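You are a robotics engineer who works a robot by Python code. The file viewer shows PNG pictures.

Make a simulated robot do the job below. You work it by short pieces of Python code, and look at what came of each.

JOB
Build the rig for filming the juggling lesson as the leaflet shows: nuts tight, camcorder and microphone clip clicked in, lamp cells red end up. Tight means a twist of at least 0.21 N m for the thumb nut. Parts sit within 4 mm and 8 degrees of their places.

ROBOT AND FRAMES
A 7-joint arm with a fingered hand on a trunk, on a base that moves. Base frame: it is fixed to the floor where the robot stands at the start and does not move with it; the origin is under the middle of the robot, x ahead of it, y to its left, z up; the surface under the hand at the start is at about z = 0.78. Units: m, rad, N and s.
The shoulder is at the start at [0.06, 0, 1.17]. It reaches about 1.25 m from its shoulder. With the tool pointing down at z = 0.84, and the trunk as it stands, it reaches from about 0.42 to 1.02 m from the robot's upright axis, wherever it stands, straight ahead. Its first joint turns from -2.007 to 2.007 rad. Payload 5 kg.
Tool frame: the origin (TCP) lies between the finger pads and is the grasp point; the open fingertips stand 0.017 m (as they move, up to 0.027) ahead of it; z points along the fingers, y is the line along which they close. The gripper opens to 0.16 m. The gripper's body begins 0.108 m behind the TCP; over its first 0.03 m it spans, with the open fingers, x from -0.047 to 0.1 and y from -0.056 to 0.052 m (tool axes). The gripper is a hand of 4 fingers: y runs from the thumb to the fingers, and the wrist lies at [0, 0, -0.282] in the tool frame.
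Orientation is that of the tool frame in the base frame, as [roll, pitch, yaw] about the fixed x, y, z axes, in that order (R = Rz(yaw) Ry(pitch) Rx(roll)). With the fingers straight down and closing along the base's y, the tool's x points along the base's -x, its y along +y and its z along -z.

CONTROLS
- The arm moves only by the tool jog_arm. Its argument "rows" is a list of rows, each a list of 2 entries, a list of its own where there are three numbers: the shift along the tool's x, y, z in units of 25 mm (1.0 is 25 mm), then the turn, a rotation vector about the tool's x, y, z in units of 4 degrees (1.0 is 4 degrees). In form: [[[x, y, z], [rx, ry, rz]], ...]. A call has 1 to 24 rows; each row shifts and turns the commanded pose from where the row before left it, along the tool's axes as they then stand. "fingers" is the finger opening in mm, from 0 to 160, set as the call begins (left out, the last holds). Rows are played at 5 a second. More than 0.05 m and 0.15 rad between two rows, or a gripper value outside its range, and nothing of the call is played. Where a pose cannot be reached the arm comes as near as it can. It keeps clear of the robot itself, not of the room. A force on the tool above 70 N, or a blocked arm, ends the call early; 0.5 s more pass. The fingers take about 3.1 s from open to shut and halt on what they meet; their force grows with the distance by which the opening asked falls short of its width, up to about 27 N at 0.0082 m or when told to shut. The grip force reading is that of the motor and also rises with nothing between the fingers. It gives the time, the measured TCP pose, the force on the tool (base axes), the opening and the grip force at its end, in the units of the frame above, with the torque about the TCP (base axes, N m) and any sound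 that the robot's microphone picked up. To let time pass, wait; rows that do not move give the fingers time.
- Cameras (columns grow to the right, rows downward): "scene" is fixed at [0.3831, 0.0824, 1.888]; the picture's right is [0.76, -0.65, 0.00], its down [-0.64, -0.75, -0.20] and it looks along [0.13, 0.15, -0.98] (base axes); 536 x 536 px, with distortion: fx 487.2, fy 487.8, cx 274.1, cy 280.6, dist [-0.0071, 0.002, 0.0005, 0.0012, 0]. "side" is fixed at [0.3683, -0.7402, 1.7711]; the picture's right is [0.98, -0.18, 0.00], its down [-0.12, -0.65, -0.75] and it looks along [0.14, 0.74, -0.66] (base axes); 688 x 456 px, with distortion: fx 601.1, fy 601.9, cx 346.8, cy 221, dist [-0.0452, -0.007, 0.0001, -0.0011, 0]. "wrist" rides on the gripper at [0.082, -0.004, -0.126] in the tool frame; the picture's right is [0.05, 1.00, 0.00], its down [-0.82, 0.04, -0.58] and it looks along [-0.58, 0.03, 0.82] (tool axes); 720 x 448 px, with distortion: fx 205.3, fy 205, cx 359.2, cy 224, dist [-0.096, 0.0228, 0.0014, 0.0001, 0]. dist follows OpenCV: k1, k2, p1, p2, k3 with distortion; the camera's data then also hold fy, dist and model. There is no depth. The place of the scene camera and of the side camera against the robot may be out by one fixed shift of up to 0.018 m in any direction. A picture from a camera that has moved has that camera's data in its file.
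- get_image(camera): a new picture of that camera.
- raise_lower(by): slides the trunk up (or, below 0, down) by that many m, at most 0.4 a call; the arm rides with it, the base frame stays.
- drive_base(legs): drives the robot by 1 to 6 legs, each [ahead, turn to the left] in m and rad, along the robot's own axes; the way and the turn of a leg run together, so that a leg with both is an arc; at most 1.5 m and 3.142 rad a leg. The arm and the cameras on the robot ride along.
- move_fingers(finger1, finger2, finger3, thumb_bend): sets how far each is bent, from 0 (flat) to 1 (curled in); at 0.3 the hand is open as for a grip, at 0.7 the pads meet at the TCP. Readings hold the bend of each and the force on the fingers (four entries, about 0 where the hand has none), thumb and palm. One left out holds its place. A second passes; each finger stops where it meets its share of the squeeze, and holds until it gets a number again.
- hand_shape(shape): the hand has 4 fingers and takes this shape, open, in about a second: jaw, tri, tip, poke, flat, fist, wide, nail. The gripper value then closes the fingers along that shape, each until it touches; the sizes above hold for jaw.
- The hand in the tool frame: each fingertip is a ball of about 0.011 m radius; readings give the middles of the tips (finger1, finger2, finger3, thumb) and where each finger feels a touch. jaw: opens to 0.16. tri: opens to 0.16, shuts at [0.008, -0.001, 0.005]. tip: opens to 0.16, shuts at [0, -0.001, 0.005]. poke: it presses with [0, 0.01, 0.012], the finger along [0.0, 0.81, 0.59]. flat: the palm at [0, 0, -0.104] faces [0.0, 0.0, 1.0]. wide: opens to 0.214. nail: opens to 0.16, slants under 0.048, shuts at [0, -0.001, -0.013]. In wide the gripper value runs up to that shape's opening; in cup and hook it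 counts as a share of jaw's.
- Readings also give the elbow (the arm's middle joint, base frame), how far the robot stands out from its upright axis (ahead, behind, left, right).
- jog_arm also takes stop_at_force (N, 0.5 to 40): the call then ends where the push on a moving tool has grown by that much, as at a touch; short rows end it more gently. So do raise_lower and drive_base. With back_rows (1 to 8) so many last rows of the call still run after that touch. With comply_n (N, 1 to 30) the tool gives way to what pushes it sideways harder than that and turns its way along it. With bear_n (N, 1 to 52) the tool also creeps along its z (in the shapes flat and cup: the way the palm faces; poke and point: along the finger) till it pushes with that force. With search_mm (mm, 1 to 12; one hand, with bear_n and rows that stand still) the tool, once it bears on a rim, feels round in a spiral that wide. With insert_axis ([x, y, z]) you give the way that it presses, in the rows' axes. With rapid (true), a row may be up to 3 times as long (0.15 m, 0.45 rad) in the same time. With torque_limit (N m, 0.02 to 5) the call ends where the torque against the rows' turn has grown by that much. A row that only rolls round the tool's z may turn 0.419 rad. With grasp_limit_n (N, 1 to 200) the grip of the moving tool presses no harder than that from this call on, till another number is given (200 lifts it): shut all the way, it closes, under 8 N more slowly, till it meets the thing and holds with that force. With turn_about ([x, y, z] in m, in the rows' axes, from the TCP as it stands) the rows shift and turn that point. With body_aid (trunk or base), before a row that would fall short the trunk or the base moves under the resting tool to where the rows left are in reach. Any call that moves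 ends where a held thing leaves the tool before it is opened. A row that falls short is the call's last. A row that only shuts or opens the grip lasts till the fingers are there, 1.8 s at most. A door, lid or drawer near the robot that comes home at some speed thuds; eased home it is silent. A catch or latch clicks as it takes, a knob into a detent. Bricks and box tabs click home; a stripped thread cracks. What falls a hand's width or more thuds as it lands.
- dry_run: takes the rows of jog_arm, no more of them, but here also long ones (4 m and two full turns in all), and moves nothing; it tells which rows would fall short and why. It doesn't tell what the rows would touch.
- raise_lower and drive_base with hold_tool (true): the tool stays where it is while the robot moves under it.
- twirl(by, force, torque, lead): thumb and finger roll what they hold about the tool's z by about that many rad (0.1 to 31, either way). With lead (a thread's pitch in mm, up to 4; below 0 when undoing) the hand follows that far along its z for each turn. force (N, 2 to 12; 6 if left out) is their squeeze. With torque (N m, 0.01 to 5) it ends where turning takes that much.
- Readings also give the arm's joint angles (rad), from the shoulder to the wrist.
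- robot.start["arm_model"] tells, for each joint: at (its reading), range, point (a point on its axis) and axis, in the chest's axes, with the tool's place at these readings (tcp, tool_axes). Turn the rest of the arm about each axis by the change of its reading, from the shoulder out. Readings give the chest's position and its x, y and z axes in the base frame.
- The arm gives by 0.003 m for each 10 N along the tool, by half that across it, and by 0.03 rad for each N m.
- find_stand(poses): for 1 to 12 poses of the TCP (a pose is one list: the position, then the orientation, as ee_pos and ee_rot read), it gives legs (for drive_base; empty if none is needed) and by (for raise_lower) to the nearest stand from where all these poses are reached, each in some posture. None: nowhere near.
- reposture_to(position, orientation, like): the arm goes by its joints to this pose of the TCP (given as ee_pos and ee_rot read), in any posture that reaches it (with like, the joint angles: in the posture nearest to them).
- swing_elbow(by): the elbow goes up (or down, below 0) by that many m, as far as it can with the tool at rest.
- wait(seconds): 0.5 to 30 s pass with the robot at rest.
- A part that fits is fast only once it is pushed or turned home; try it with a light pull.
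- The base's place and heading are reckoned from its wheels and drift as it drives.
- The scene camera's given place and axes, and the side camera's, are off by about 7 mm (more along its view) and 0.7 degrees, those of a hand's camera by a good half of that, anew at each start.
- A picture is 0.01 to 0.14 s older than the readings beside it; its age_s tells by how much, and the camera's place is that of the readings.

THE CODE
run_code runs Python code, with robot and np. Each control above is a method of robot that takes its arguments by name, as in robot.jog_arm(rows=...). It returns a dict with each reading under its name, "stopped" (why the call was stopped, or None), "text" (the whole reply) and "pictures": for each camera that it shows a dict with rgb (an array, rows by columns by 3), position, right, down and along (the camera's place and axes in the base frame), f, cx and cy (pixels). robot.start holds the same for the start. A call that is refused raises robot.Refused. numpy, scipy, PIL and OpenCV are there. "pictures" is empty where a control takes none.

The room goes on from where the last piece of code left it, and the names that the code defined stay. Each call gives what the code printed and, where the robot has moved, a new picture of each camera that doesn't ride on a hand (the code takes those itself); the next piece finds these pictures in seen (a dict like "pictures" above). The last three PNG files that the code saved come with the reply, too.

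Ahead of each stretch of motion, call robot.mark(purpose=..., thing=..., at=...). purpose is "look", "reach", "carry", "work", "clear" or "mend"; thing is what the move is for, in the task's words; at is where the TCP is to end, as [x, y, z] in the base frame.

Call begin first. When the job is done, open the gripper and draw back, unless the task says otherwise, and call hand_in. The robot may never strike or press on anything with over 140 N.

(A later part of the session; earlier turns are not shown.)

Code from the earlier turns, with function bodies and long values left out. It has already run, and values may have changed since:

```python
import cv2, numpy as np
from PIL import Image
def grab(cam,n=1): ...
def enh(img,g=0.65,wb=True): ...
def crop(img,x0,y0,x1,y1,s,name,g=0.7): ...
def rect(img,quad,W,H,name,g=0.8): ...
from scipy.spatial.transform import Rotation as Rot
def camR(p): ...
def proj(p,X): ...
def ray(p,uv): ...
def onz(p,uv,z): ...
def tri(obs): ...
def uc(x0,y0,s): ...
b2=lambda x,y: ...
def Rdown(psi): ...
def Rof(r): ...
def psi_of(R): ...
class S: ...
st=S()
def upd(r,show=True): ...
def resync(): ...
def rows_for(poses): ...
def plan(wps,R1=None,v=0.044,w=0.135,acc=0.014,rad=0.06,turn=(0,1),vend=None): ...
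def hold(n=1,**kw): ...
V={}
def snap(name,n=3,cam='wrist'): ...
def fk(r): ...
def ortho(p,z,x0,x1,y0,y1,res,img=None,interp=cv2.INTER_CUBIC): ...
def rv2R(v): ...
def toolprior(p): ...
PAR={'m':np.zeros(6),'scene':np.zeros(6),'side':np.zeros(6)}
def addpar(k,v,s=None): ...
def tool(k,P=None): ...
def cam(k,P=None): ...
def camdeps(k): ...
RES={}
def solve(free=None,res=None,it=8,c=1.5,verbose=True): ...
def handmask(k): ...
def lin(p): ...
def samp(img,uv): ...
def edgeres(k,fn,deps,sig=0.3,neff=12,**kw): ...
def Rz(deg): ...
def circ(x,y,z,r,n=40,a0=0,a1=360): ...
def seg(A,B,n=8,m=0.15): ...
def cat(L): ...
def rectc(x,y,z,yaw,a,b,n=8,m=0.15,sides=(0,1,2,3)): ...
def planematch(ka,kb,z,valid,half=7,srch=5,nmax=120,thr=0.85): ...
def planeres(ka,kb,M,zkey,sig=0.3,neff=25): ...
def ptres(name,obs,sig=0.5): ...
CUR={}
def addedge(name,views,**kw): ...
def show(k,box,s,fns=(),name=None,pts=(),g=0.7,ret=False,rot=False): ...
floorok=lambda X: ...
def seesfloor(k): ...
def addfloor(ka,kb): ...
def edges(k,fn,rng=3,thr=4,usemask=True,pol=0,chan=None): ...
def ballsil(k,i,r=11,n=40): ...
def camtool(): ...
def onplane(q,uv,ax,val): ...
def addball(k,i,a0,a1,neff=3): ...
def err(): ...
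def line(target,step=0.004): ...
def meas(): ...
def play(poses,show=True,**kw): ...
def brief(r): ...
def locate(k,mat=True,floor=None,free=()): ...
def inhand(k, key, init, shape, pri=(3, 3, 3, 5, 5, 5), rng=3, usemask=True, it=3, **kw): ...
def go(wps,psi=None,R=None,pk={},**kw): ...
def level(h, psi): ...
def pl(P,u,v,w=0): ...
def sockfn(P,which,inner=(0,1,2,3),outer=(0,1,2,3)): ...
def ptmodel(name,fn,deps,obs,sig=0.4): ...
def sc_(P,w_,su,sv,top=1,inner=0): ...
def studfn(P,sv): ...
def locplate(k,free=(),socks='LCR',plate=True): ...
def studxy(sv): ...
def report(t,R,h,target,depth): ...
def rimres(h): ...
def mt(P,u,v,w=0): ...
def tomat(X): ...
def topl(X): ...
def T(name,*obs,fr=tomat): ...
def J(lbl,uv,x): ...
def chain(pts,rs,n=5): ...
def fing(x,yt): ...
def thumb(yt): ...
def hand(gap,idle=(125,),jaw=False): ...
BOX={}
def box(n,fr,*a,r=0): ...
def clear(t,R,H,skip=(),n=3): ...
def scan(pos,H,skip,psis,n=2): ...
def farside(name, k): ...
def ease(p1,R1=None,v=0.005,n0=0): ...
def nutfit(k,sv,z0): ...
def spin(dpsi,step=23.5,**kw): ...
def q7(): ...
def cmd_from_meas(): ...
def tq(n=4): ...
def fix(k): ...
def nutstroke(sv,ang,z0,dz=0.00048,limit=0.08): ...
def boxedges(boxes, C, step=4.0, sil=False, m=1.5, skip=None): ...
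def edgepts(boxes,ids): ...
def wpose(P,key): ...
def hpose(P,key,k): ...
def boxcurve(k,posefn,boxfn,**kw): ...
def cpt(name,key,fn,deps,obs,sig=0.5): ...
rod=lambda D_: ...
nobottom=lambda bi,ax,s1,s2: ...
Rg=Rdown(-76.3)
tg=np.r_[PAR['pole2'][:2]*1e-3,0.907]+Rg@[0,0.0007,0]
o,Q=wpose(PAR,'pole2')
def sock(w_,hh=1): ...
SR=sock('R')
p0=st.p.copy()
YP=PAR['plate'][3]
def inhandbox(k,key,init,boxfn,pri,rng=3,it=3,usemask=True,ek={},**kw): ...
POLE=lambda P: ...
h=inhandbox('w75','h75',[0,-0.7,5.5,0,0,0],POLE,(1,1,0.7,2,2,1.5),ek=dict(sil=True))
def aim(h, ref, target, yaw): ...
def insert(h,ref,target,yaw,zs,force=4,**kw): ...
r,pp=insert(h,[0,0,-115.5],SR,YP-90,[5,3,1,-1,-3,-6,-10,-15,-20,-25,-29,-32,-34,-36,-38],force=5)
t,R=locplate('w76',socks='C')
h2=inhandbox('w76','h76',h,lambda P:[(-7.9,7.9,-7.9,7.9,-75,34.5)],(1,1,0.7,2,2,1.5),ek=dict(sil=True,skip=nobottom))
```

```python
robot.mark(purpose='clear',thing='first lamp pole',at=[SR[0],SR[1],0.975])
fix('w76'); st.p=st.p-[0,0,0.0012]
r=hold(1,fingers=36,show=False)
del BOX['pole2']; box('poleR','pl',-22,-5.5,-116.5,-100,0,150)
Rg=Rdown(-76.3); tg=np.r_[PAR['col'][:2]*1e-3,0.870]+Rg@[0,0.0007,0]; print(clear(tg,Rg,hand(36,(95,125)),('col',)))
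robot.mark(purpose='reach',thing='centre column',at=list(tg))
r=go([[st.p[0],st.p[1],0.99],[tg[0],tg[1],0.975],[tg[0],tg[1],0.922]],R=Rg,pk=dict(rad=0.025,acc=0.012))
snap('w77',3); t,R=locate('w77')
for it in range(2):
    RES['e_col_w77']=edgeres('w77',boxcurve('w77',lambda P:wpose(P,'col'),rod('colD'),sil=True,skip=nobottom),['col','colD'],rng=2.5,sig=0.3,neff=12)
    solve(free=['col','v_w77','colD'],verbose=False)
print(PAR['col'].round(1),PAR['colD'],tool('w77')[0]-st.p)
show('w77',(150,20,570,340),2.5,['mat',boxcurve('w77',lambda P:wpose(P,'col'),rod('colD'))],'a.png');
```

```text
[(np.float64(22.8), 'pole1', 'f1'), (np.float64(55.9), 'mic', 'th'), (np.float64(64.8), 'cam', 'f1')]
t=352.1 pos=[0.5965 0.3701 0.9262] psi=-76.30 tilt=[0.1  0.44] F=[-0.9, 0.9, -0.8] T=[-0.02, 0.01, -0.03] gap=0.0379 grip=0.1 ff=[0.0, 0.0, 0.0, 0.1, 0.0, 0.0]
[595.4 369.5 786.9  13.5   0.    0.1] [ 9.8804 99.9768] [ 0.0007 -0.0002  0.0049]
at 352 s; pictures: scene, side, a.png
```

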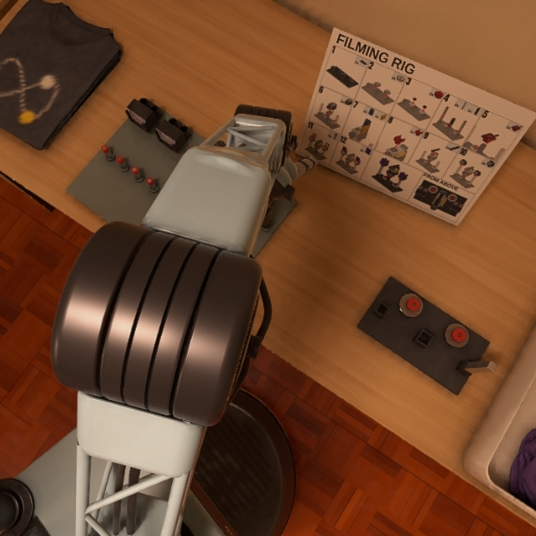

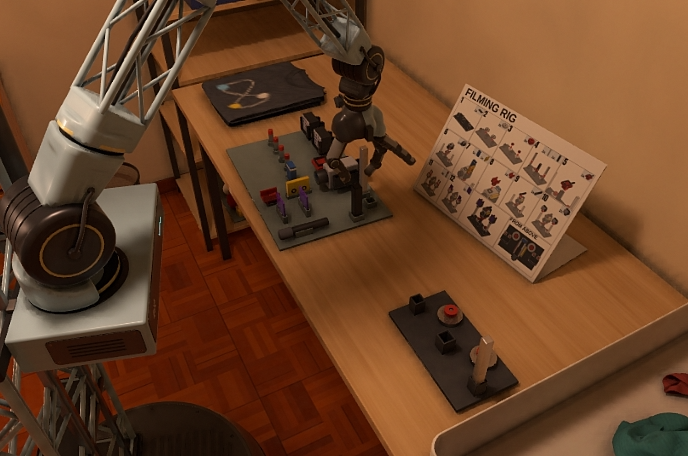

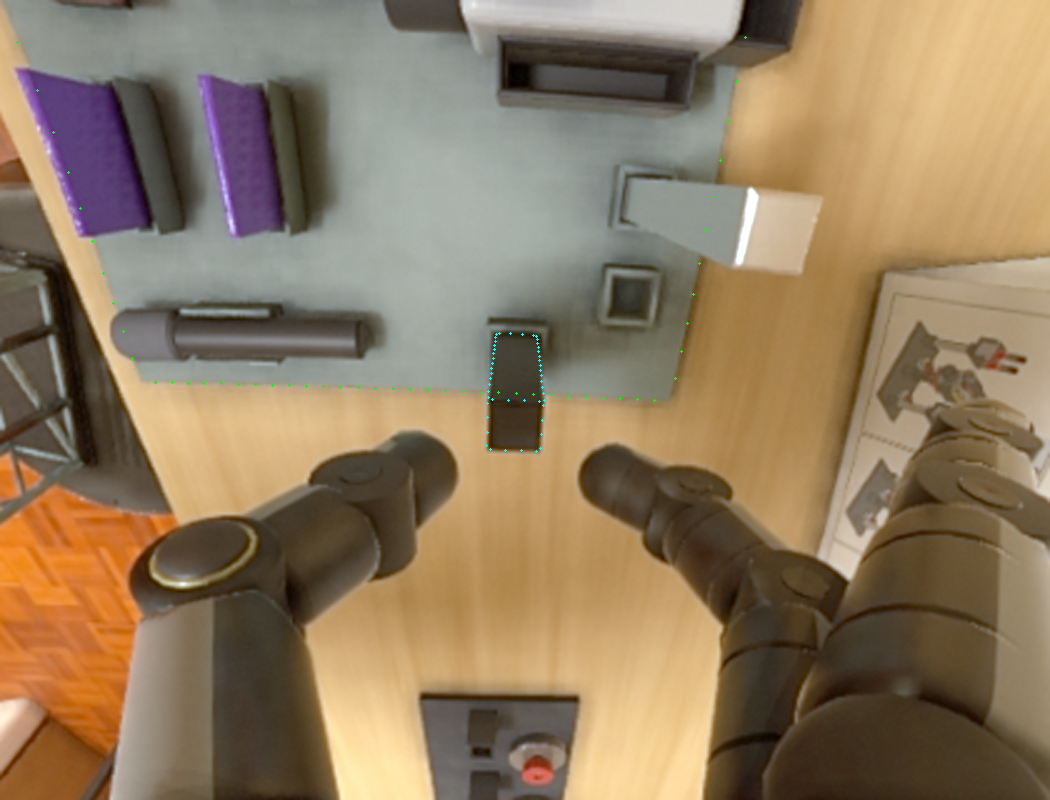

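```python
fix('w77'); tg=np.r_[PAR['col'][:2]*1e-3,0.870]+Rg@[0,0.0007,0]
r=go([np.r_[tg[:2],0.905],tg],R=Rg,pk=dict(rad=0.008,acc=0.006,turn=(0,0.3)),fingers=32,show=False)
r=hold(1,fingers=0,grasp_limit_n=16); print(r['fingertips'])
SC=sock('C'); robot.mark(purpose='carry',thing='centre column',at=[SC[0],SC[1],0.873])
p0=st.p.copy()
r=play([(p0+[0,0,z],st.R) for z in(0.003,0.009,0.018,0.028)],show=False)
r=go([p0+[0,0,0.07],[SC[0],SC[1],0.94],[SC[0],SC[1],0.920]],psi=YP-90,pk=dict(rad=0.035,acc=0.009,v=0.04)); print(r['fingertips'])
snap('w78',4); t,R=locplate('w78',socks='LC')
COL=lambda P:[(-9.9,9.9,-9.9,9.9,-78,22)]
h=inhandbox('w78','h78',[0,-0.7,5.0,0,0,0],COL,(1,1,0.7,2,2,1.5),ek=dict(sil=True)); d=report(t,R,h,SC,0.078)
show('w78',(270,100,450,280),4.5,['h78','sockL_','sockC_','plate'],'a.png',g=0.55);
```

```text
t=355.3 pos=[0.597  0.37   0.8693] psi=-76.29 tilt=[0.26 0.06] F=[-0.4, 0.3, -0.1] T=[0.02, -0.05, 0.02] gap=0.0162 grip=16.5 ff=[0.0, 14.0, 0.0, 0.0, 13.6, 0.1] || mean force: [0.02, 0.01, 0.15] | touch: [-, [0.0, 0.0093, 0.0061], -, [0.0001, -0.0112, 0.0035]]
[[0.0297, 0.113, -0.0048], [-0.0005, 0.0171, 0.0063], [-0.0299, 0.1142, -0.007], [-0.0004, -0.02, 0.0039]]
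t=360.2 pos=[ 0.6886 -0.0527  0.919 ] psi=-75.66 tilt=[0.1 0.2] F=[-0.4, -0.8, -0.1] T=[0.03, -0.03, 0.02] gap=0.0159 grip=15.7 ff=[0.0, 13.6, 0.0, 0.1, 13.4, 0.0] || touch: [-, [0.0003, 0.0086, 0.0058], -, [-0.0004, -0.0115, 0.0049]]
[[0.03, 0.0964, 0.0055], [-0.0005, 0.0171, 0.0063], [-0.0293, 0.0951, 0.0048], [-0.0004, -0.02, 0.0039]]
h78 [-0.11 -0.96  4.92  1.32  3.08  0.36] [0.4  0.2  0.52 0.22 0.24 0.96] n 27 med 0.68
tip-target mm [-3.4  4.4 10.3] tilt [ 2.  -2.7] yaw -76.0 tcp-cmd [ 0.2  1.  -2.3]
at 360 s; pictures: scene, side, a.png
```

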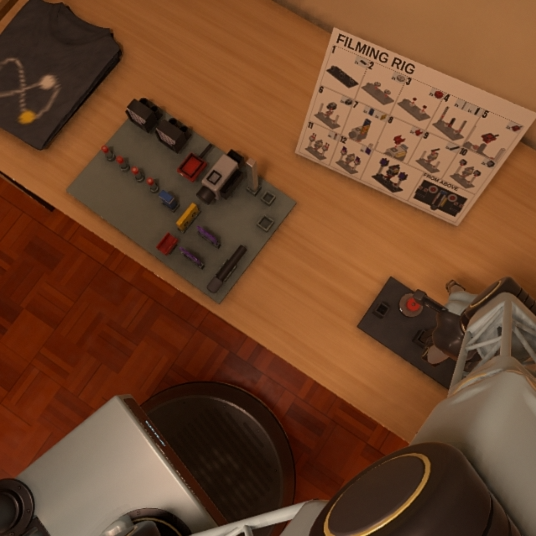

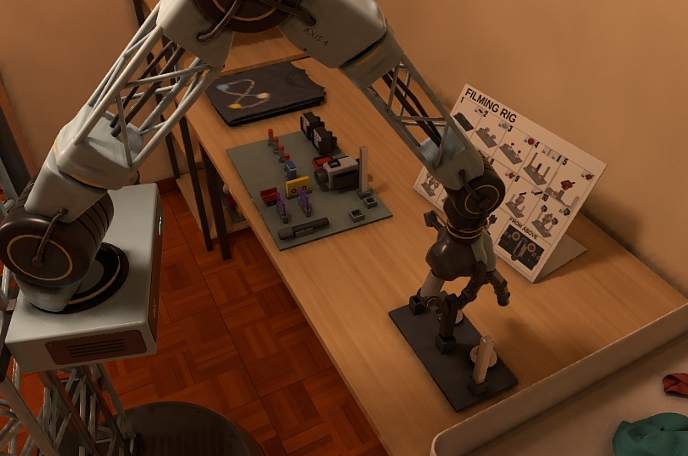

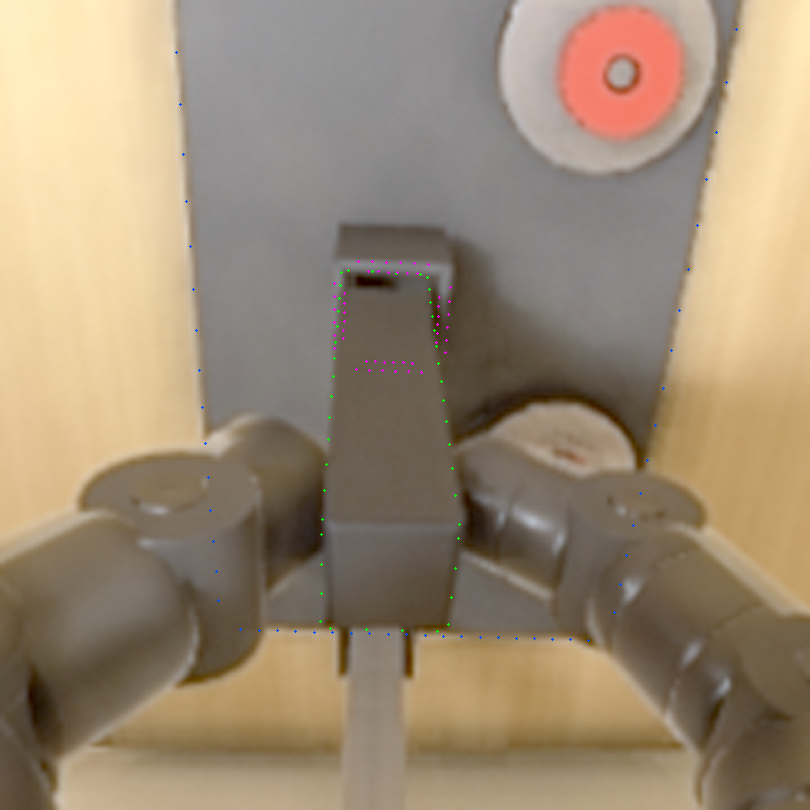

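```python
def inhandbox(k,key,init,boxfn,pri,rng=2,it=3,usemask=True,ek={},pts=(),**kw):
    addpar(key,init,pri); rs={}
    if pts:
        Xp=np.array([p[0] for p in pts],float)*1e-3; U=np.array([p[1] for p in pts],float)
        def fp(P): o,Q=hpose(P,key,k); return ((proj(cam(k,P),o+Xp@Q.T)-U)/0.5).ravel(),np.ones(2*len(U))
        rs['p']=([key],fp); solve(free=[key],res=rs,verbose=False,c=5)
    for i in range(it):
        fn=boxcurve(k,lambda P:hpose(P,key,k),boxfn,**ek); CUR[key]=(fn,[key])
        rs['a']=edgeres(k,fn,[key],rng=rng,usemask=usemask,neff=30,**kw); solve(free=[key],res=rs,verbose=False)
    r=rs['a'][1](PAR)[0]; print(key,PAR[key].round(2),solve.sd[key].round(2),'n',len(r),'med',np.median(np.abs(r)).round(2)); return PAR[key].copy()
u=uc(270,100,4.5)
h=inhandbox('w78','h78',[0,-0.7,5.0,0,0,0],COL,(1,1,0.7,2,2,1.5),rng=1.5,ek=dict(sil=True),pts=[([-9.9,0,-78],u(388,290)),([-9.9,0,22],u(393,522))]); d=report(t,R,h,SC,0.078)
fix('w78')
r,pp=insert(h,[0,0,-78],SC,YP-90,[5,3,1,-1,-3,-6,-10,-15,-20,-25,-29,-32,-34,-36,-38],force=4.5)
snap('w79',2); t,R=locplate('w79',socks='L'); h2=inhandbox('w79','h79',h,lambda P:[(-9.9,9.9,-9.9,9.9,-38,22)],(1,1,0.7,2,2,1.5),ek=dict(sil=True,skip=nobottom)); d=report(t,R,h2,SC,0.078)
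A=show('w78',(320,130,400,250),5,['h78'],g=0.55); B=show('w79',(320,130,400,250),5,['h79','sockC_'],g=0.55); Image.fromarray(np.hstack([A,B])).save('a.png')
```

```text
h78 [ 0.08 -0.76  3.89  1.39  0.11  0.24] [0.36 0.19 0.5  0.16 0.22 1.05] n 26 med 0.61
tip-target mm [-2.4  0.7 11.2] tilt [1.3 0.2] yaw -75.8 tcp-cmd [ 0.2  1.  -2.3]
t=364.1 pos=[ 0.689  -0.0543  0.8719] psi=-74.80 tilt=[1.18 0.14] F=[0.9, 1.1, 1.3] T=[0.03, -0.01, -0.03] gap=0.0164 grip=15.8 ff=[0.0, 15.1, 0.0, 0.0, 14.7, 0.0] || touch: [-, [-0.0003, 0.0091, 0.0057], -, [0.0003, -0.011, 0.0043]] | stopped in row 16: the force on the tool changed by as much as was asked; the commanded pose now lies on the row's line, as far along as the tool got
depth mm 34.4
h79 [ 1.15 -0.72  3.77  2.52  3.66  0.02] [0.39 0.2  0.58 0.54 1.3  1.03] n 18 med 0.83
tip-target mm [ -3.6   4.7 -34.1] tilt [ 2.3 -3. ] yaw -74.8 tcp-cmd [-0.3 -0.4  0. ]
at 364 s; pictures: scene, side, a.png
```

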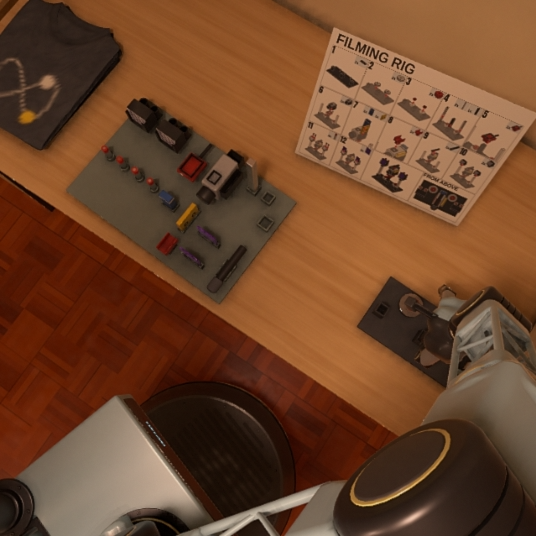

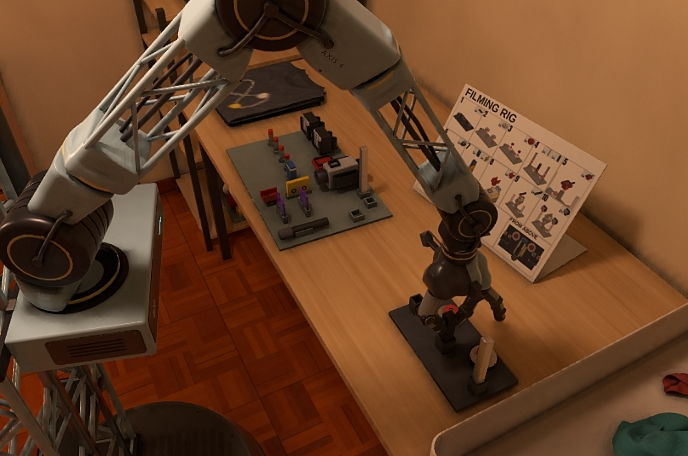

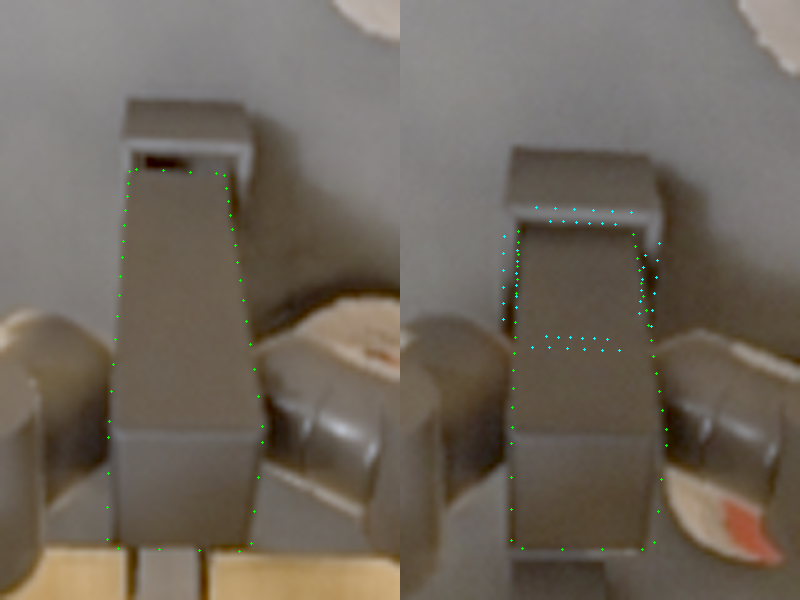

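```python
robot.mark(purpose='clear',thing='centre column',at=[SC[0],SC[1],0.93])
fix('w79'); st.p=st.p-[0,0,0.0004]
r=hold(1,fingers=36,show=False)
del BOX['col']; box('colC','pl',-24,-3.5,-10,10,0,100)
tg=np.r_[PAR['pole1'][:2]*1e-3,0.907]+Rg@[0,0.0007,0]
robot.mark(purpose='reach',thing='second lamp pole',at=list(tg))
r=go([[st.p[0],st.p[1],0.945],[tg[0]+0.01,tg[1]-0.1,0.985],[tg[0],tg[1],0.985],[tg[0],tg[1],0.965]],R=Rg,pk=dict(rad=0.025,acc=0.012),fingers=32)
snap('w80',3); t,R=locate('w80')
for it in range(2):
    RES['e_pole1_w80']=edgeres('w80',boxcurve('w80',lambda P:wpose(P,'pole1'),rod('poleD'),sil=True,skip=nobottom),['pole1','poleD'],rng=2.5,sig=0.3,neff=12)
    solve(free=['pole1','v_w80'],verbose=False)
print(PAR['pole1'].round(1),tool('w80')[0]-st.p)
show('w80',(150,20,570,340),2.5,['mat',boxcurve('w80',lambda P:wpose(P,'pole1'),rod('poleD'))],'a.png');
```

```text
t=369.7 pos=[0.6301 0.4533 0.9678] psi=-76.06 tilt=[0.51 0.01] F=[1.3, -1.7, 0.1] T=[0.0, 0.04, 0.02] gap=0.0325 grip=0.0 ff=[0.1, 0.1, 0.1, 0.0, 0.0, 0.0]
[629.9 453.  786.8  14.7   0.    0. ] [-0.0001 -0.0005  0.0029]
at 370 s; pictures: scene, side, a.png
```

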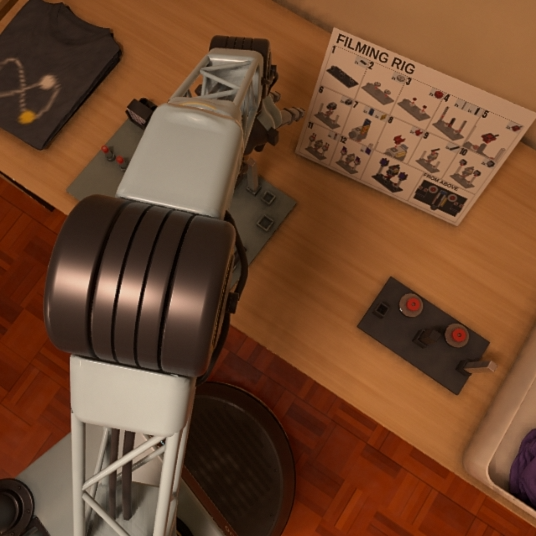

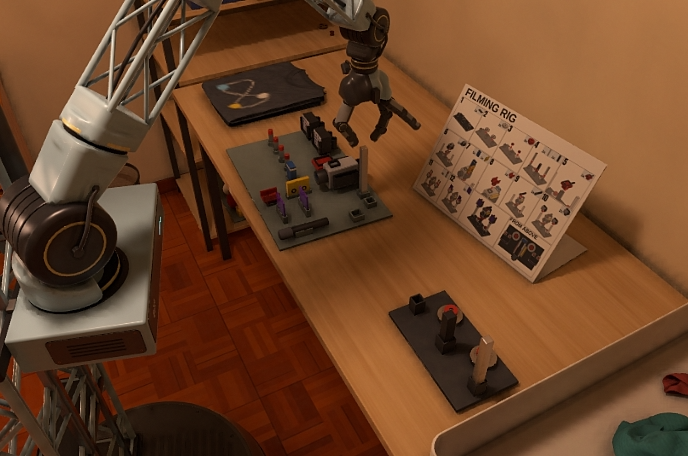

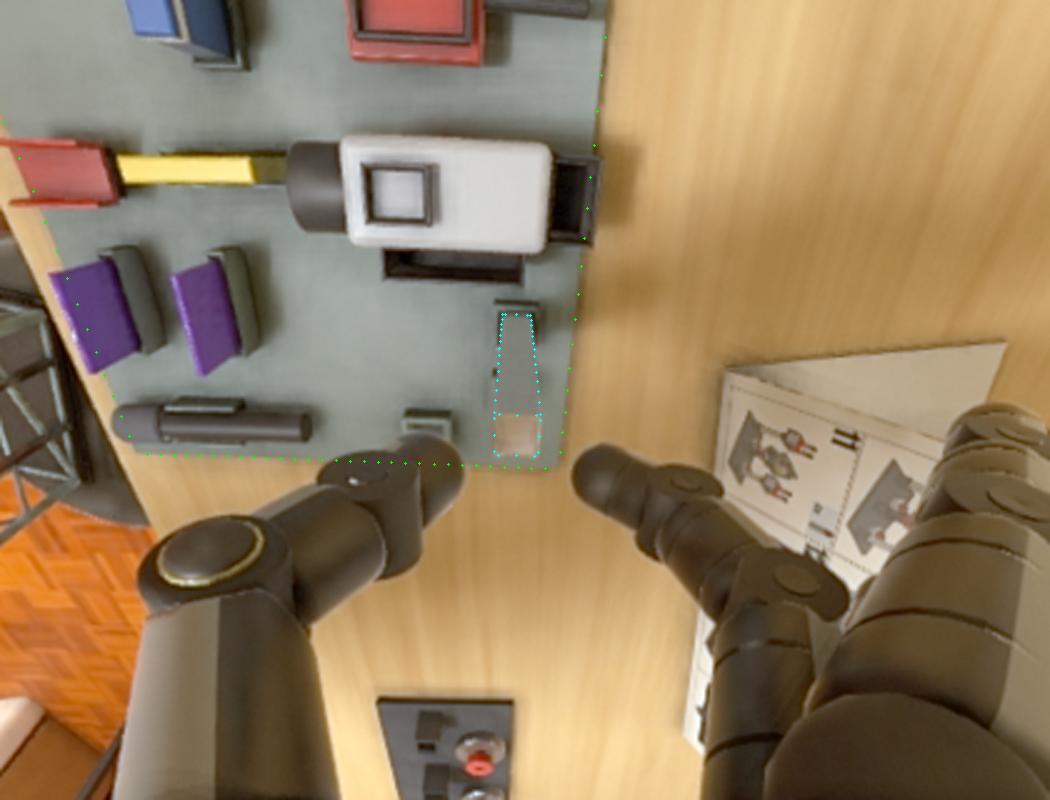

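```python
fix('w80'); tg=np.r_[PAR['pole1'][:2]*1e-3,0.907]+Rg@[0,0.0005,0]
r=go([np.r_[tg[:2],0.952],tg],R=Rg,pk=dict(rad=0.008,acc=0.006,turn=(0,0.3)),fingers=27,show=False)
r=hold(1,fingers=0,grasp_limit_n=16); print(r['fingertips'])
SL=sock('L'); robot.mark(purpose='carry',thing='second lamp pole',at=[SL[0],SL[1],0.911])
p0=st.p.copy()
r=play([(p0+[0,0,z],st.R) for z in(0.003,0.009,0.018,0.028)],show=False)
r=go([p0+[0,0,0.068],[SL[0],SL[1],0.976],[SL[0],SL[1],0.958]],psi=YP-90,pk=dict(rad=0.035,acc=0.009,v=0.04)); print(r['fingertips'])
snap('w81',4); t,R=locplate('w81',socks='L')
h=inhandbox('w81','h81',[0,-0.7,5.0,1,0,0],POLE,(1,1,0.7,2,2,1.5),rng=2.5,ek=dict(sil=True)); d=report(t,R,h,SL,0.1155)
show('w81',(290,110,430,280),5,['h81','sockL_','plate'],'a.png',g=0.6);
```

```text
t=372.7 pos=[0.6303 0.4534 0.9057] psi=-76.52 tilt=[-0.21  0.01] F=[0.2, -0.2, -0.4] T=[-0.02, -0.08, -0.03] gap=0.013 grip=15.6 ff=[0.1, 13.9, 0.0, 0.1, 13.7, 0.1] || mean force: [0.01, -0.03, -0.11] | touch: [-, [-0.0005, 0.0077, 0.0059], -, [0.0004, -0.0078, 0.0032]]
[[0.03, 0.1107, -0.0045], [0.0004, 0.0152, 0.0069], [-0.0301, 0.1128, -0.0057], [0.0001, -0.0164, 0.0037]]
t=377.5 pos=[0.6561 0.0494 0.9541] psi=-75.32 tilt=[-0.41  0.07] F=[0.5, -1.0, 0.2] T=[0.01, 0.01, 0.02] gap=0.0131 grip=16.0 ff=[0.1, 13.9, 0.0, 0.0, 13.8, 0.1] || touch: [-, [0.0007, 0.0082, 0.0053], -, [0.0, -0.0065, 0.0036]]
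[[0.0302, 0.094, 0.0036], [0.0004, 0.0152, 0.0069], [-0.0299, 0.0938, 0.0046], [0.0001, -0.0164, 0.0037]]
h81 [ 1.64  0.41  4.68  1.4  -1.26 -0.69] [0.68 0.11 0.69 0.11 0.38 0.87] n 24 med 0.68
tip-target mm [-5.5 -3.6  9.3] tilt [1.5 1.5] yaw -74.6 tcp-cmd [-2.5 -2.3 -3.6]
at 378 s; pictures: scene, side, a.png
```

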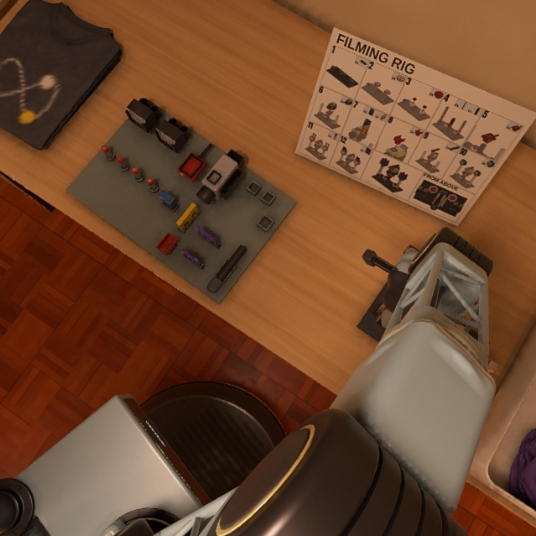

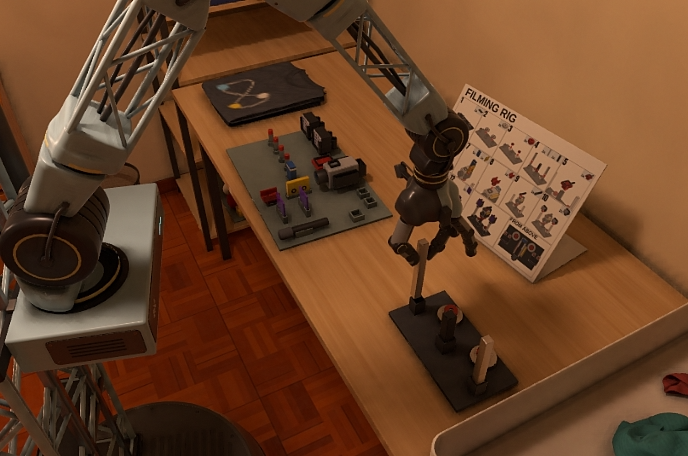

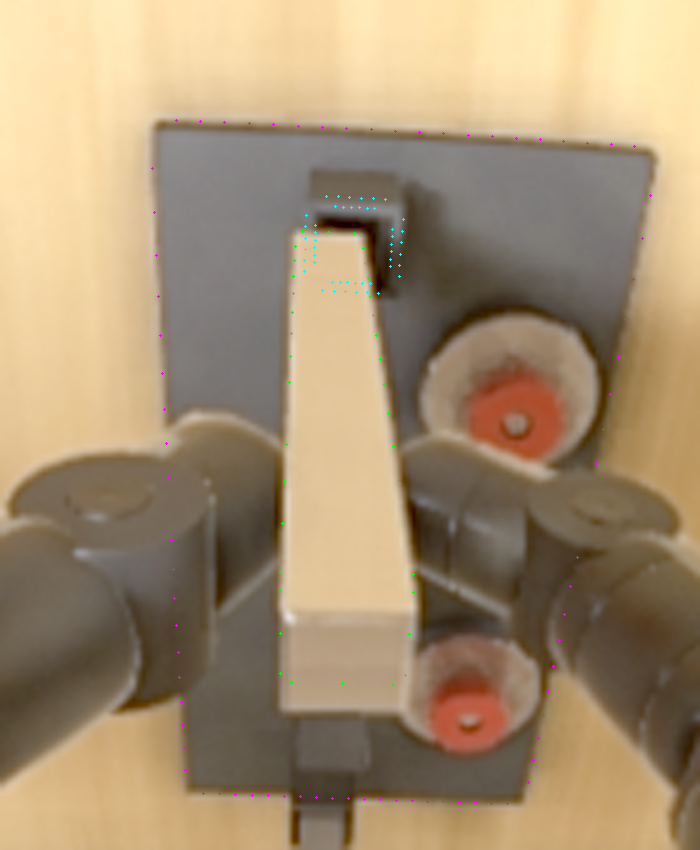

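```python
def platepose(P): p=P['plate']; return p[:3]*1e-3,Rz(p[3])
PLATE=lambda P:[(-P['plate'][4]/2,P['plate'][4]/2,-P['plate'][5]/2,P['plate'][5]/2,-7.5,0)]
def locplate(k,free=(),socks='',plate=True,nuts='LR'):
    for it in range(2):
        if plate: RES['e_plate_'+k]=edgeres(k,boxcurve(k,platepose,PLATE,sil=True,m=8),['plate'],sig=0.3,rng=3,neff=20)
        for w_ in socks: addedge('sock'+w_+'_',[k],sig=0.4,rng=2,neff=6,thr=2)
        solve(free=['v_'+k]+list(free),verbose=False)
    return tool(k)
del RES['e_sockL__w81']; PAR['v_w81'][:]=0
u=uc(290,110,5)
ptmodel('nutLtop',lambda P:pl(P,P['stud'][0],P['stud'][1],P['stud'][2]),['plate','stud'],[('w81',u(515,424))],0.4)
ptmodel('nutRtop',lambda P:pl(P,P['stud'][0],-P['stud'][1],P['stud'][2]),['plate','stud'],[('w81',u(469,721))],0.4)
t,R=locplate('w81'); print(PAR['v_w81'].round(1))
h=inhandbox('w81','h81',[0,0,3.5,1,0,0],POLE,(1,1,1.0,2,2,1.5),rng=1.5,ek=dict(sil=True),pts=[([-7.9,0,-115.5],u(329,231)),([7.9,0,34.5],u(345,714))]); d=report(t,R,h,SL,0.1155)
show('w81',(320,125,400,265),6,['h81','sockL_','plate'],'a.png',g=0.6);
```

```text
[ 0.2 -0.1  0.1 -0.9 -0.1  0.3]
h81 [ 0.63  0.67  1.08  1.52 -0.19 -0.82] [0.49 0.08 0.61 0.11 0.19 0.74] n 28 med 0.67
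tip-target mm [-6.1 -1.3 13.3] tilt [1.9 0.5] yaw -74.5 tcp-cmd [-2.8 -1.1 -3.3]
at 378 s; pictures: a.png
```

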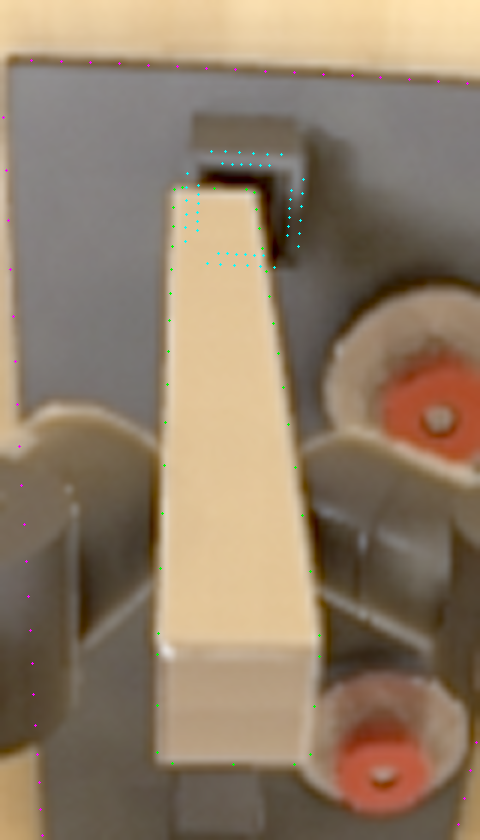

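```python
h=inhandbox('w81','h81',[0,0,3.5,1,0,0],lambda P:[(-8.2,8.2,-8.2,8.2,-115.5,34.8)],(1,1,0.3,2,2,1.5),rng=1.5,ek=dict(sil=True),pts=[([-8.2,0,-115.5],u(329,231)),([8.2,0,34.8],u(345,714))]); d=report(t,R,h,SL,0.1155)
fix('w81')
r,pp=insert(h,[0,0,-115.5],SL,YP-90,[6,4,2,0,-2,-5,-10,-15,-20,-25,-29,-32,-34,-36,-38],force=4.5)
snap('w82',2); t,R=locplate('w82'); d=report(t,R,h,SL,0.1155)
show('w82',(290,110,430,280),3,['sockL_','plate'],'a.png',g=0.6);
```

```text
h81 [-0.8   0.73  3.39  1.55 -0.03 -0.78] [0.24 0.07 0.28 0.1  0.12 0.69] n 31 med 0.32
tip-target mm [-5.8 -2.4 11. ] tilt [2.  0.3] yaw -74.5 tcp-cmd [-2.8 -1.1 -3.3]
t=379.7 pos=[0.6574 0.0531 0.9406] psi=-75.95 tilt=[1.69 0.48] F=[0.3, 0.1, 0.9] T=[0.03, -0.02, -0.02] gap=0.0133 grip=15.5 ff=[0.0, 15.3, 0.0, 0.1, 15.4, 0.0] || touch: [-, [-0.0001, 0.0087, 0.0059], -, [0.0002, -0.0069, 0.0029]] | stopped in row 8: the force on the tool changed by as much as was asked; the commanded pose now lies on the row's line, as far along as the tool got
depth mm 2.4
tip-target mm [-1.   1.3 -2.1] tilt [-0.2 -0.1] yaw -75.1 tcp-cmd [-1.4  1.1  0.3]
at 380 s; pictures: scene, side, a.png
```

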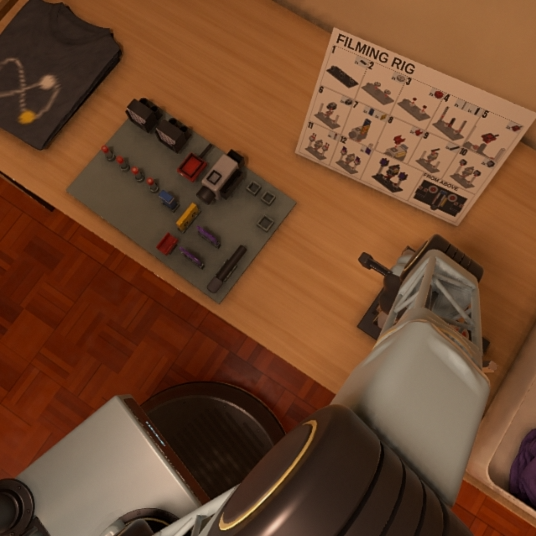

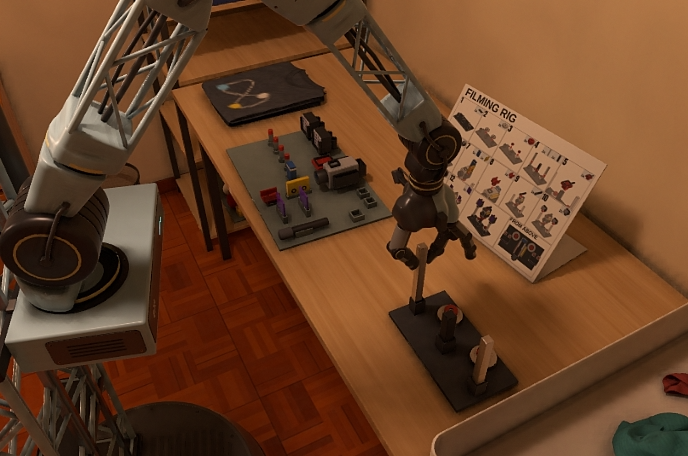

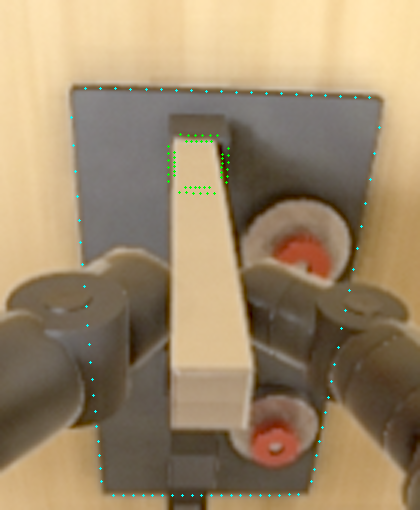

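```python
PB=lambda P:[(-8.2,8.2,-8.2,8.2,-115.5,34.8)]
h2=inhandbox('w82','h82',h,PB,(1,1,0.3,2,2,1.5),rng=1.5,ek=dict(sil=True)); d=report(t,R,h2,SL,0.1155)
sh=-np.r_[d[:2],0]*1.2; p0=st.p+sh
r=play([(p0+[0,0,z*1e-3],st.R) for z in(0.6,0,-1.5,-3,-6,-10,-15,-20,-25,-29,-32,-34,-36)],stop_at_force=5); print(p0-st.p)
snap('w83',2); t,R=locplate('w83'); d=report(t,R,h2,SL,0.1155)
show('w83',(290,110,430,280),3,['sockL_','plate'],'a.png',g=0.6);
```

```text
h82 [-1.09  0.93  3.24  2.23  0.19 -0.85] [0.24 0.07 0.28 0.1  0.12 0.74] n 30 med 0.33
tip-target mm [-2.2  1.2 -1.9] tilt [ 0.5 -0.1] yaw -75.0 tcp-cmd [-1.4  1.1  0.3]
t=383.1 pos=[0.6601 0.0525 0.9081] psi=-75.90 tilt=[1.59 0.64] F=[0.4, -0.5, 1.8] T=[0.01, 0.03, 0.03] gap=0.013 grip=16.1 ff=[0.0, 14.7, 0.0, 0.0, 15.6, 0.1] || touch: [-, [-0.0001, 0.0078, 0.0048], -, [-0.0003, -0.0073, 0.0039]] | stopped in row 13: the force on the tool changed by as much as was asked; the commanded pose now lies on the row's line, as far along as the tool got
[0.     0.     0.0333]
tip-target mm [  0.8   0.5 -35.6] tilt [ 0.6 -0.2] yaw -75.0 tcp-cmd [-1.   1.8 -0. ]
at 383 s; pictures: scene, side, a.png
```

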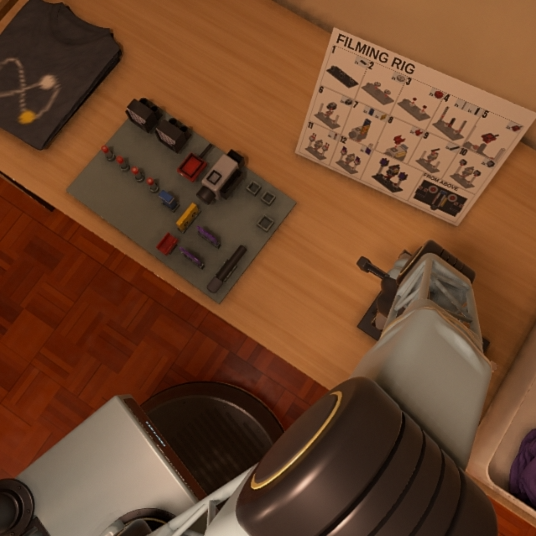

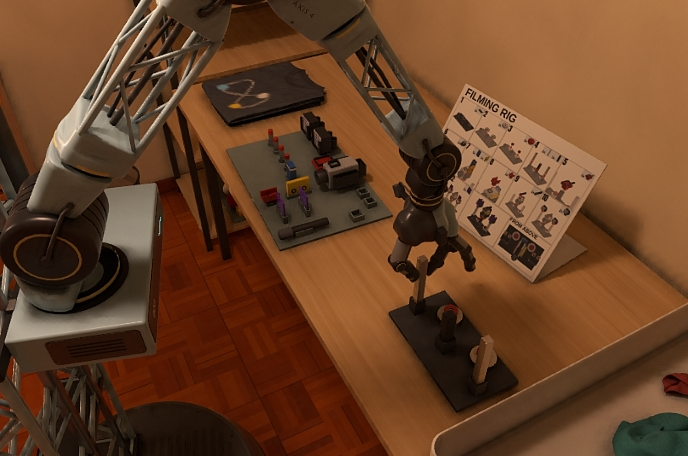

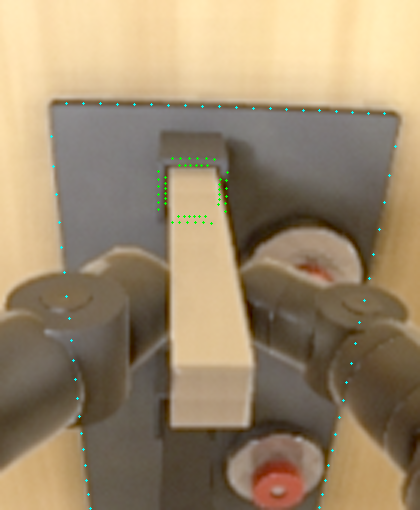

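```python
def around(k,X,half,s,fns=(),g=0.6):
    c=proj(cam(k),X); x0,y0=int(c[0]-half),int(c[1]-half); x0=int(np.clip(x0,0,V[k]['rgb'].shape[1]-2*half)); y0=int(np.clip(y0,0,V[k]['rgb'].shape[0]-2*half))
    o=show(k,(x0,y0,x0+2*half,y0+2*half),s,fns,g=g); cv2.putText(o,k,(4,14),0,0.5,(255,255,255),1); return o,(x0,y0)
def sheet(ks,X,half,s,cols=3,fns=lambda k:(),name='a.png',g=0.6):
    ims=[]; org={}
    for i,k in enumerate(ks):
        o,(x0,y0)=around(k,X,half,s,fns(k),g); ims.append(o); W=o.shape[0]
        org[k]=(lambda x,y,x0=x0,y0=y0,i=i,W=W:uc(x0,y0,s)(x-(i%cols)*W,y-(i//cols)*W))
    while len(ims)%cols: ims.append(ims[0]*0)
    Image.fromarray(np.vstack([np.hstack(ims[i:i+cols]) for i in range(0,len(ims),cols)])).save(name); return org
for k in('w53','w80','w77','w73','w30'): tool(k)
U=sheet(['w28','w52','w53','w17','w2','w80'],mt(PAR,72,13,22)*1e-3,40,6)
```

```text
at 383 s; pictures: a.png
```

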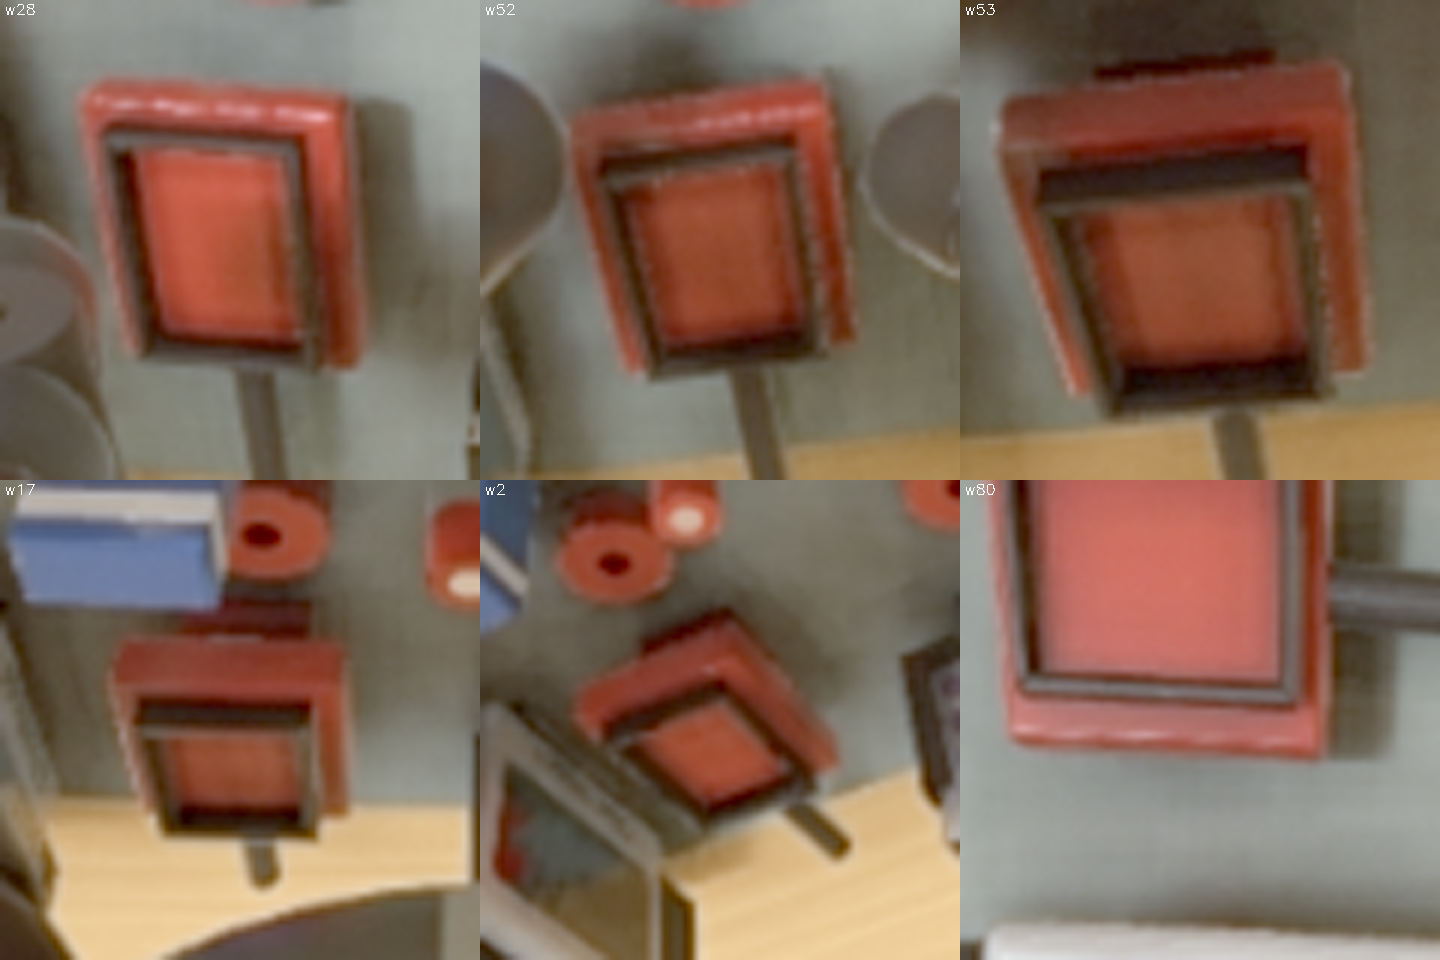

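```python
addpar('head',[*mt(PAR,67,13,0),13.7,0,0],[10,10,0.5,3,.2,.2]); addpar('headD',[27,24,20,30, 24,18,38, 14, 0])  # slab a,b,z0,z1 | frame a,b,top | sleeve half, u offset
def corner(part,D_,su,sv,ia,ib,iz,obs,sig=0.6,off=None):
    cpt(f'{part}{ia}_{iz}_{su}{sv}',part,lambda P:[su*P[D_][ia]+(0 if off is None else P[D_][off[0]] if off[0] is not None else 0),sv*P[D_][ib]+(0 if off is None or off[1] is None else P[D_][off[1]]),0 if iz is None else P[D_][iz]],[D_],[(k,U[k](*xy)) for k,xy in obs.items()],sig)
corner('head','headD',-1,-1,4,5,6,{'w28':(106,137),'w52':(604,182),'w53':(1040,205),'w17':(135,728),'w80':(1018,697)})
corner('head','headD',-1,1,4,5,6,{'w28':(302,143),'w52':(803,157),'w53':(1312,180),'w17':(316,727)})
corner('head','headD',1,1,4,5,6,{'w28':(316,367),'w52':(828,355),'w53':(1330,398),'w17':(318,838)})
corner('head','headD',1,-1,4,5,6,{'w28':(137,357),'w52':(648,380),'w53':(1108,416),'w17':(163,834),'w80':(1297,703)})
corner('head','headD',-1,-1,0,1,3,{'w28':(82,100),'w53':(997,140),'w17':(110,682),'w80':(1008,742)},1)
corner('head','headD',-1,1,0,1,3,{'w28':(340,112),'w53':(1345,108),'w17':(347,684)},1)
corner('head','headD',1,1,0,1,3,{'w53':(1367,372),'w52':(855,343),'w17':(350,815)},1)
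corner('head','headD',1,-1,0,1,3,{'w53':(1070,394),'w80':(1323,757),'w52':(626,376)},1)
corner('head','headD',-1,-1,0,1,2,{'w53':(1003,100),'w17':(121,640)},1); corner('head','headD',-1,1,0,1,2,{'w53':(1342,62),'w17':(347,643),'w28':(348,95)},1)
corner('head','headD',-1,-1,7,7,None,{'w53':(1095,68)},off=(8,None)); corner('head','headD',-1,1,7,7,None,{'w53':(1275,48),'w17':(310,601),'w2':(727,608)},off=(8,None))
solve(free=['head','headD'])
def HEAD(P):
    a,b,z0,z1,fa,fb,ft,s,so=P['headD']
    return [(-a,a,-b,b,z0,z1),(-fa,fa,-fb,fb,z1,ft),(so-s,so+s,-s,s,0,z0)]
print(PAR['head'].round(1),tomat(PAR['head'][:3]*1e-3).round(1),PAR['headD'].round(1),solve.sd['headD'].round(1))
U2=sheet(['w28','w53','w17'],mt(PAR,72,13,22)*1e-3,40,5,fns=lambda k:[boxcurve(k,lambda P:wpose(P,'head'),HEAD)])
box('head','mat',39,95,-12,38,0,38)
pos=mt(PAR,*tomat(PAR['head'][:3]*1e-3)[:2],30)*1e-3
for g_,pss in((58,(13.7,-166.3)),(64,(-76.3,103.7))):
    for ps in pss: print(g_,ps,[(float(a),b,c) for a,b,c in clear(pos,Rdown(ps),hand(g_,(95,110,125)),('head',),4)])
```

```text
rms(sig) 0.79 80
[549.1 579.4 787.1  13.2  -0.1  -0. ] [66.4 12.4  0.2] [27.8 23.5 21.6 30.6 23.1 17.6 38.2 14.   0.4] [0.4 0.3 0.9 0.7 0.2 0.2 0.6 0.4 0.8]
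58 13.7 [(-14.8, 'cam', 'th'), (-11.8, 'lamp2', 'f3'), (-3.9, 'lamp2f', 'f2'), (3.1, 'lamp1', 'f3')]
58 -166.3 [(-13.9, 'lens', 'f3'), (-12.1, 'cam', 'f2'), (-6.6, 'lamp2f', 'th'), (1.8, 'lamp2', 'th')]
64 -76.3 [(-10.6, 'handle', 'f2'), (10.3, 'cam', 'f3'), (12.9, 'lamp2', 'f1'), (17.4, 'batt', 'th')]
64 103.7 [(-12.3, 'handle', 'th'), (-4.4, 'batt', 'f1'), (-0.3, 'batth', 'f1'), (-0.3, 'cell4', 'f3')]
at 383 s; pictures: a.png
```

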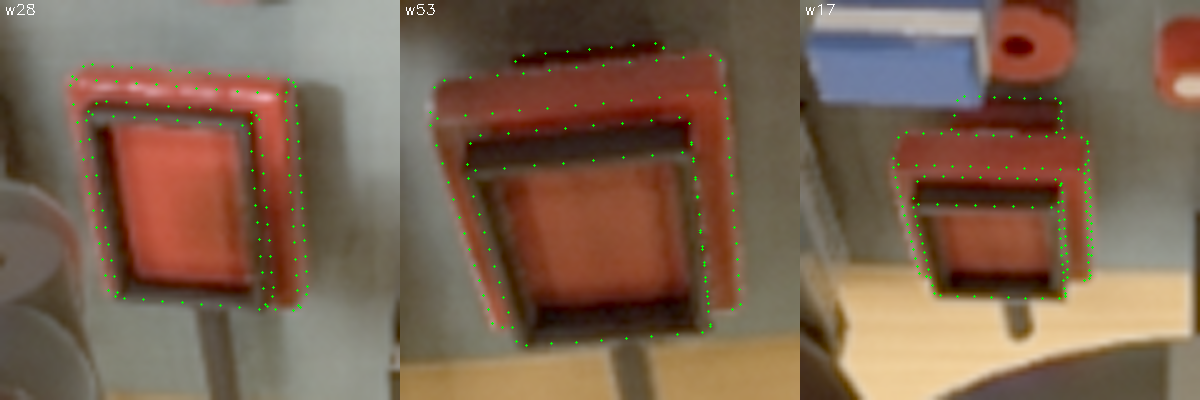

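```python
del BOX['pole1']; box('poleL','pl',-22,-5.5,100,116.5,0,150); box('handle','mat',95,135,12.4,12.4,26,26,r=4)
Rg=Rdown(13.2-90); oH=PAR['head'][:3]*1e-3
for off in(-15.8,15.8):
    tg=oH+Rz(13.2)@np.array([0.7,off,26+5])*1e-3; print(off,[(float(a),b,c) for a,b,c in clear(tg,Rg,hand(66,(95,110,125)),('head',),4)])
robot.mark(purpose='clear',thing='second lamp pole',at=[SL[0],SL[1],0.975])
fix('w83'); st.p=st.p-[0,0,0.0005]
r=hold(1,fingers=36,show=False)
tg=oH+Rz(13.2)@np.array([0.7,15.8,31])*1e-3
robot.mark(purpose='reach',thing='red tripod head',at=list(tg))
r=go([[st.p[0],st.p[1],0.985],[tg[0]+0.02,tg[1]-0.15,0.97],[tg[0],tg[1],0.92],[tg[0],tg[1],0.885]],R=Rg,pk=dict(rad=0.03,acc=0.012),fingers=68)
snap('w84',4); t,R=locate('w84')
for it in range(2):
    RES['e_head_w84']=edgeres('w84',boxcurve('w84',lambda P:wpose(P,'head'),HEAD),['head','headD'],rng=1.8,sig=0.4,neff=15)
    solve(free=['head','v_w84','headD'],verbose=False)
print(PAR['head'].round(1),PAR['headD'].round(1),tool('w84')[0]-st.p)
show('w84',(170,20,550,300),3.2,['mat',boxcurve('w84',lambda P:wpose(P,'head'),HEAD)],'a.png');
```

```text
-15.8 [(-6.2, 'cam', 'f3'), (1.7, 'handle', 'f2'), (18.0, 'batt', 'th'), (28.8, 'lamp2', 'f1')]
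15.8 [(0.9, 'handle', 'f2'), (2.3, 'lamp2', 'f1'), (19.2, 'batt', 'th'), (25.4, 'cam', 'f3')]
t=388.9 pos=[0.5451 0.5917 0.8832] psi=-77.10 tilt=[0.03 0.01] F=[-0.2, -0.5, 0.4] T=[-0.02, 0.0, 0.02] gap=0.0678 grip=0.0 ff=[0.0, 0.0, 0.0, 0.1, 0.1, 0.0]
[548.8 579.4 787.1  13.3  -0.1   0. ] [27.8 23.5 21.4 30.9 23.3 17.4 38.4 14.   0.6] [-0.0004 -0.0021 -0.0018]
at 389 s; pictures: scene, side, a.png
```

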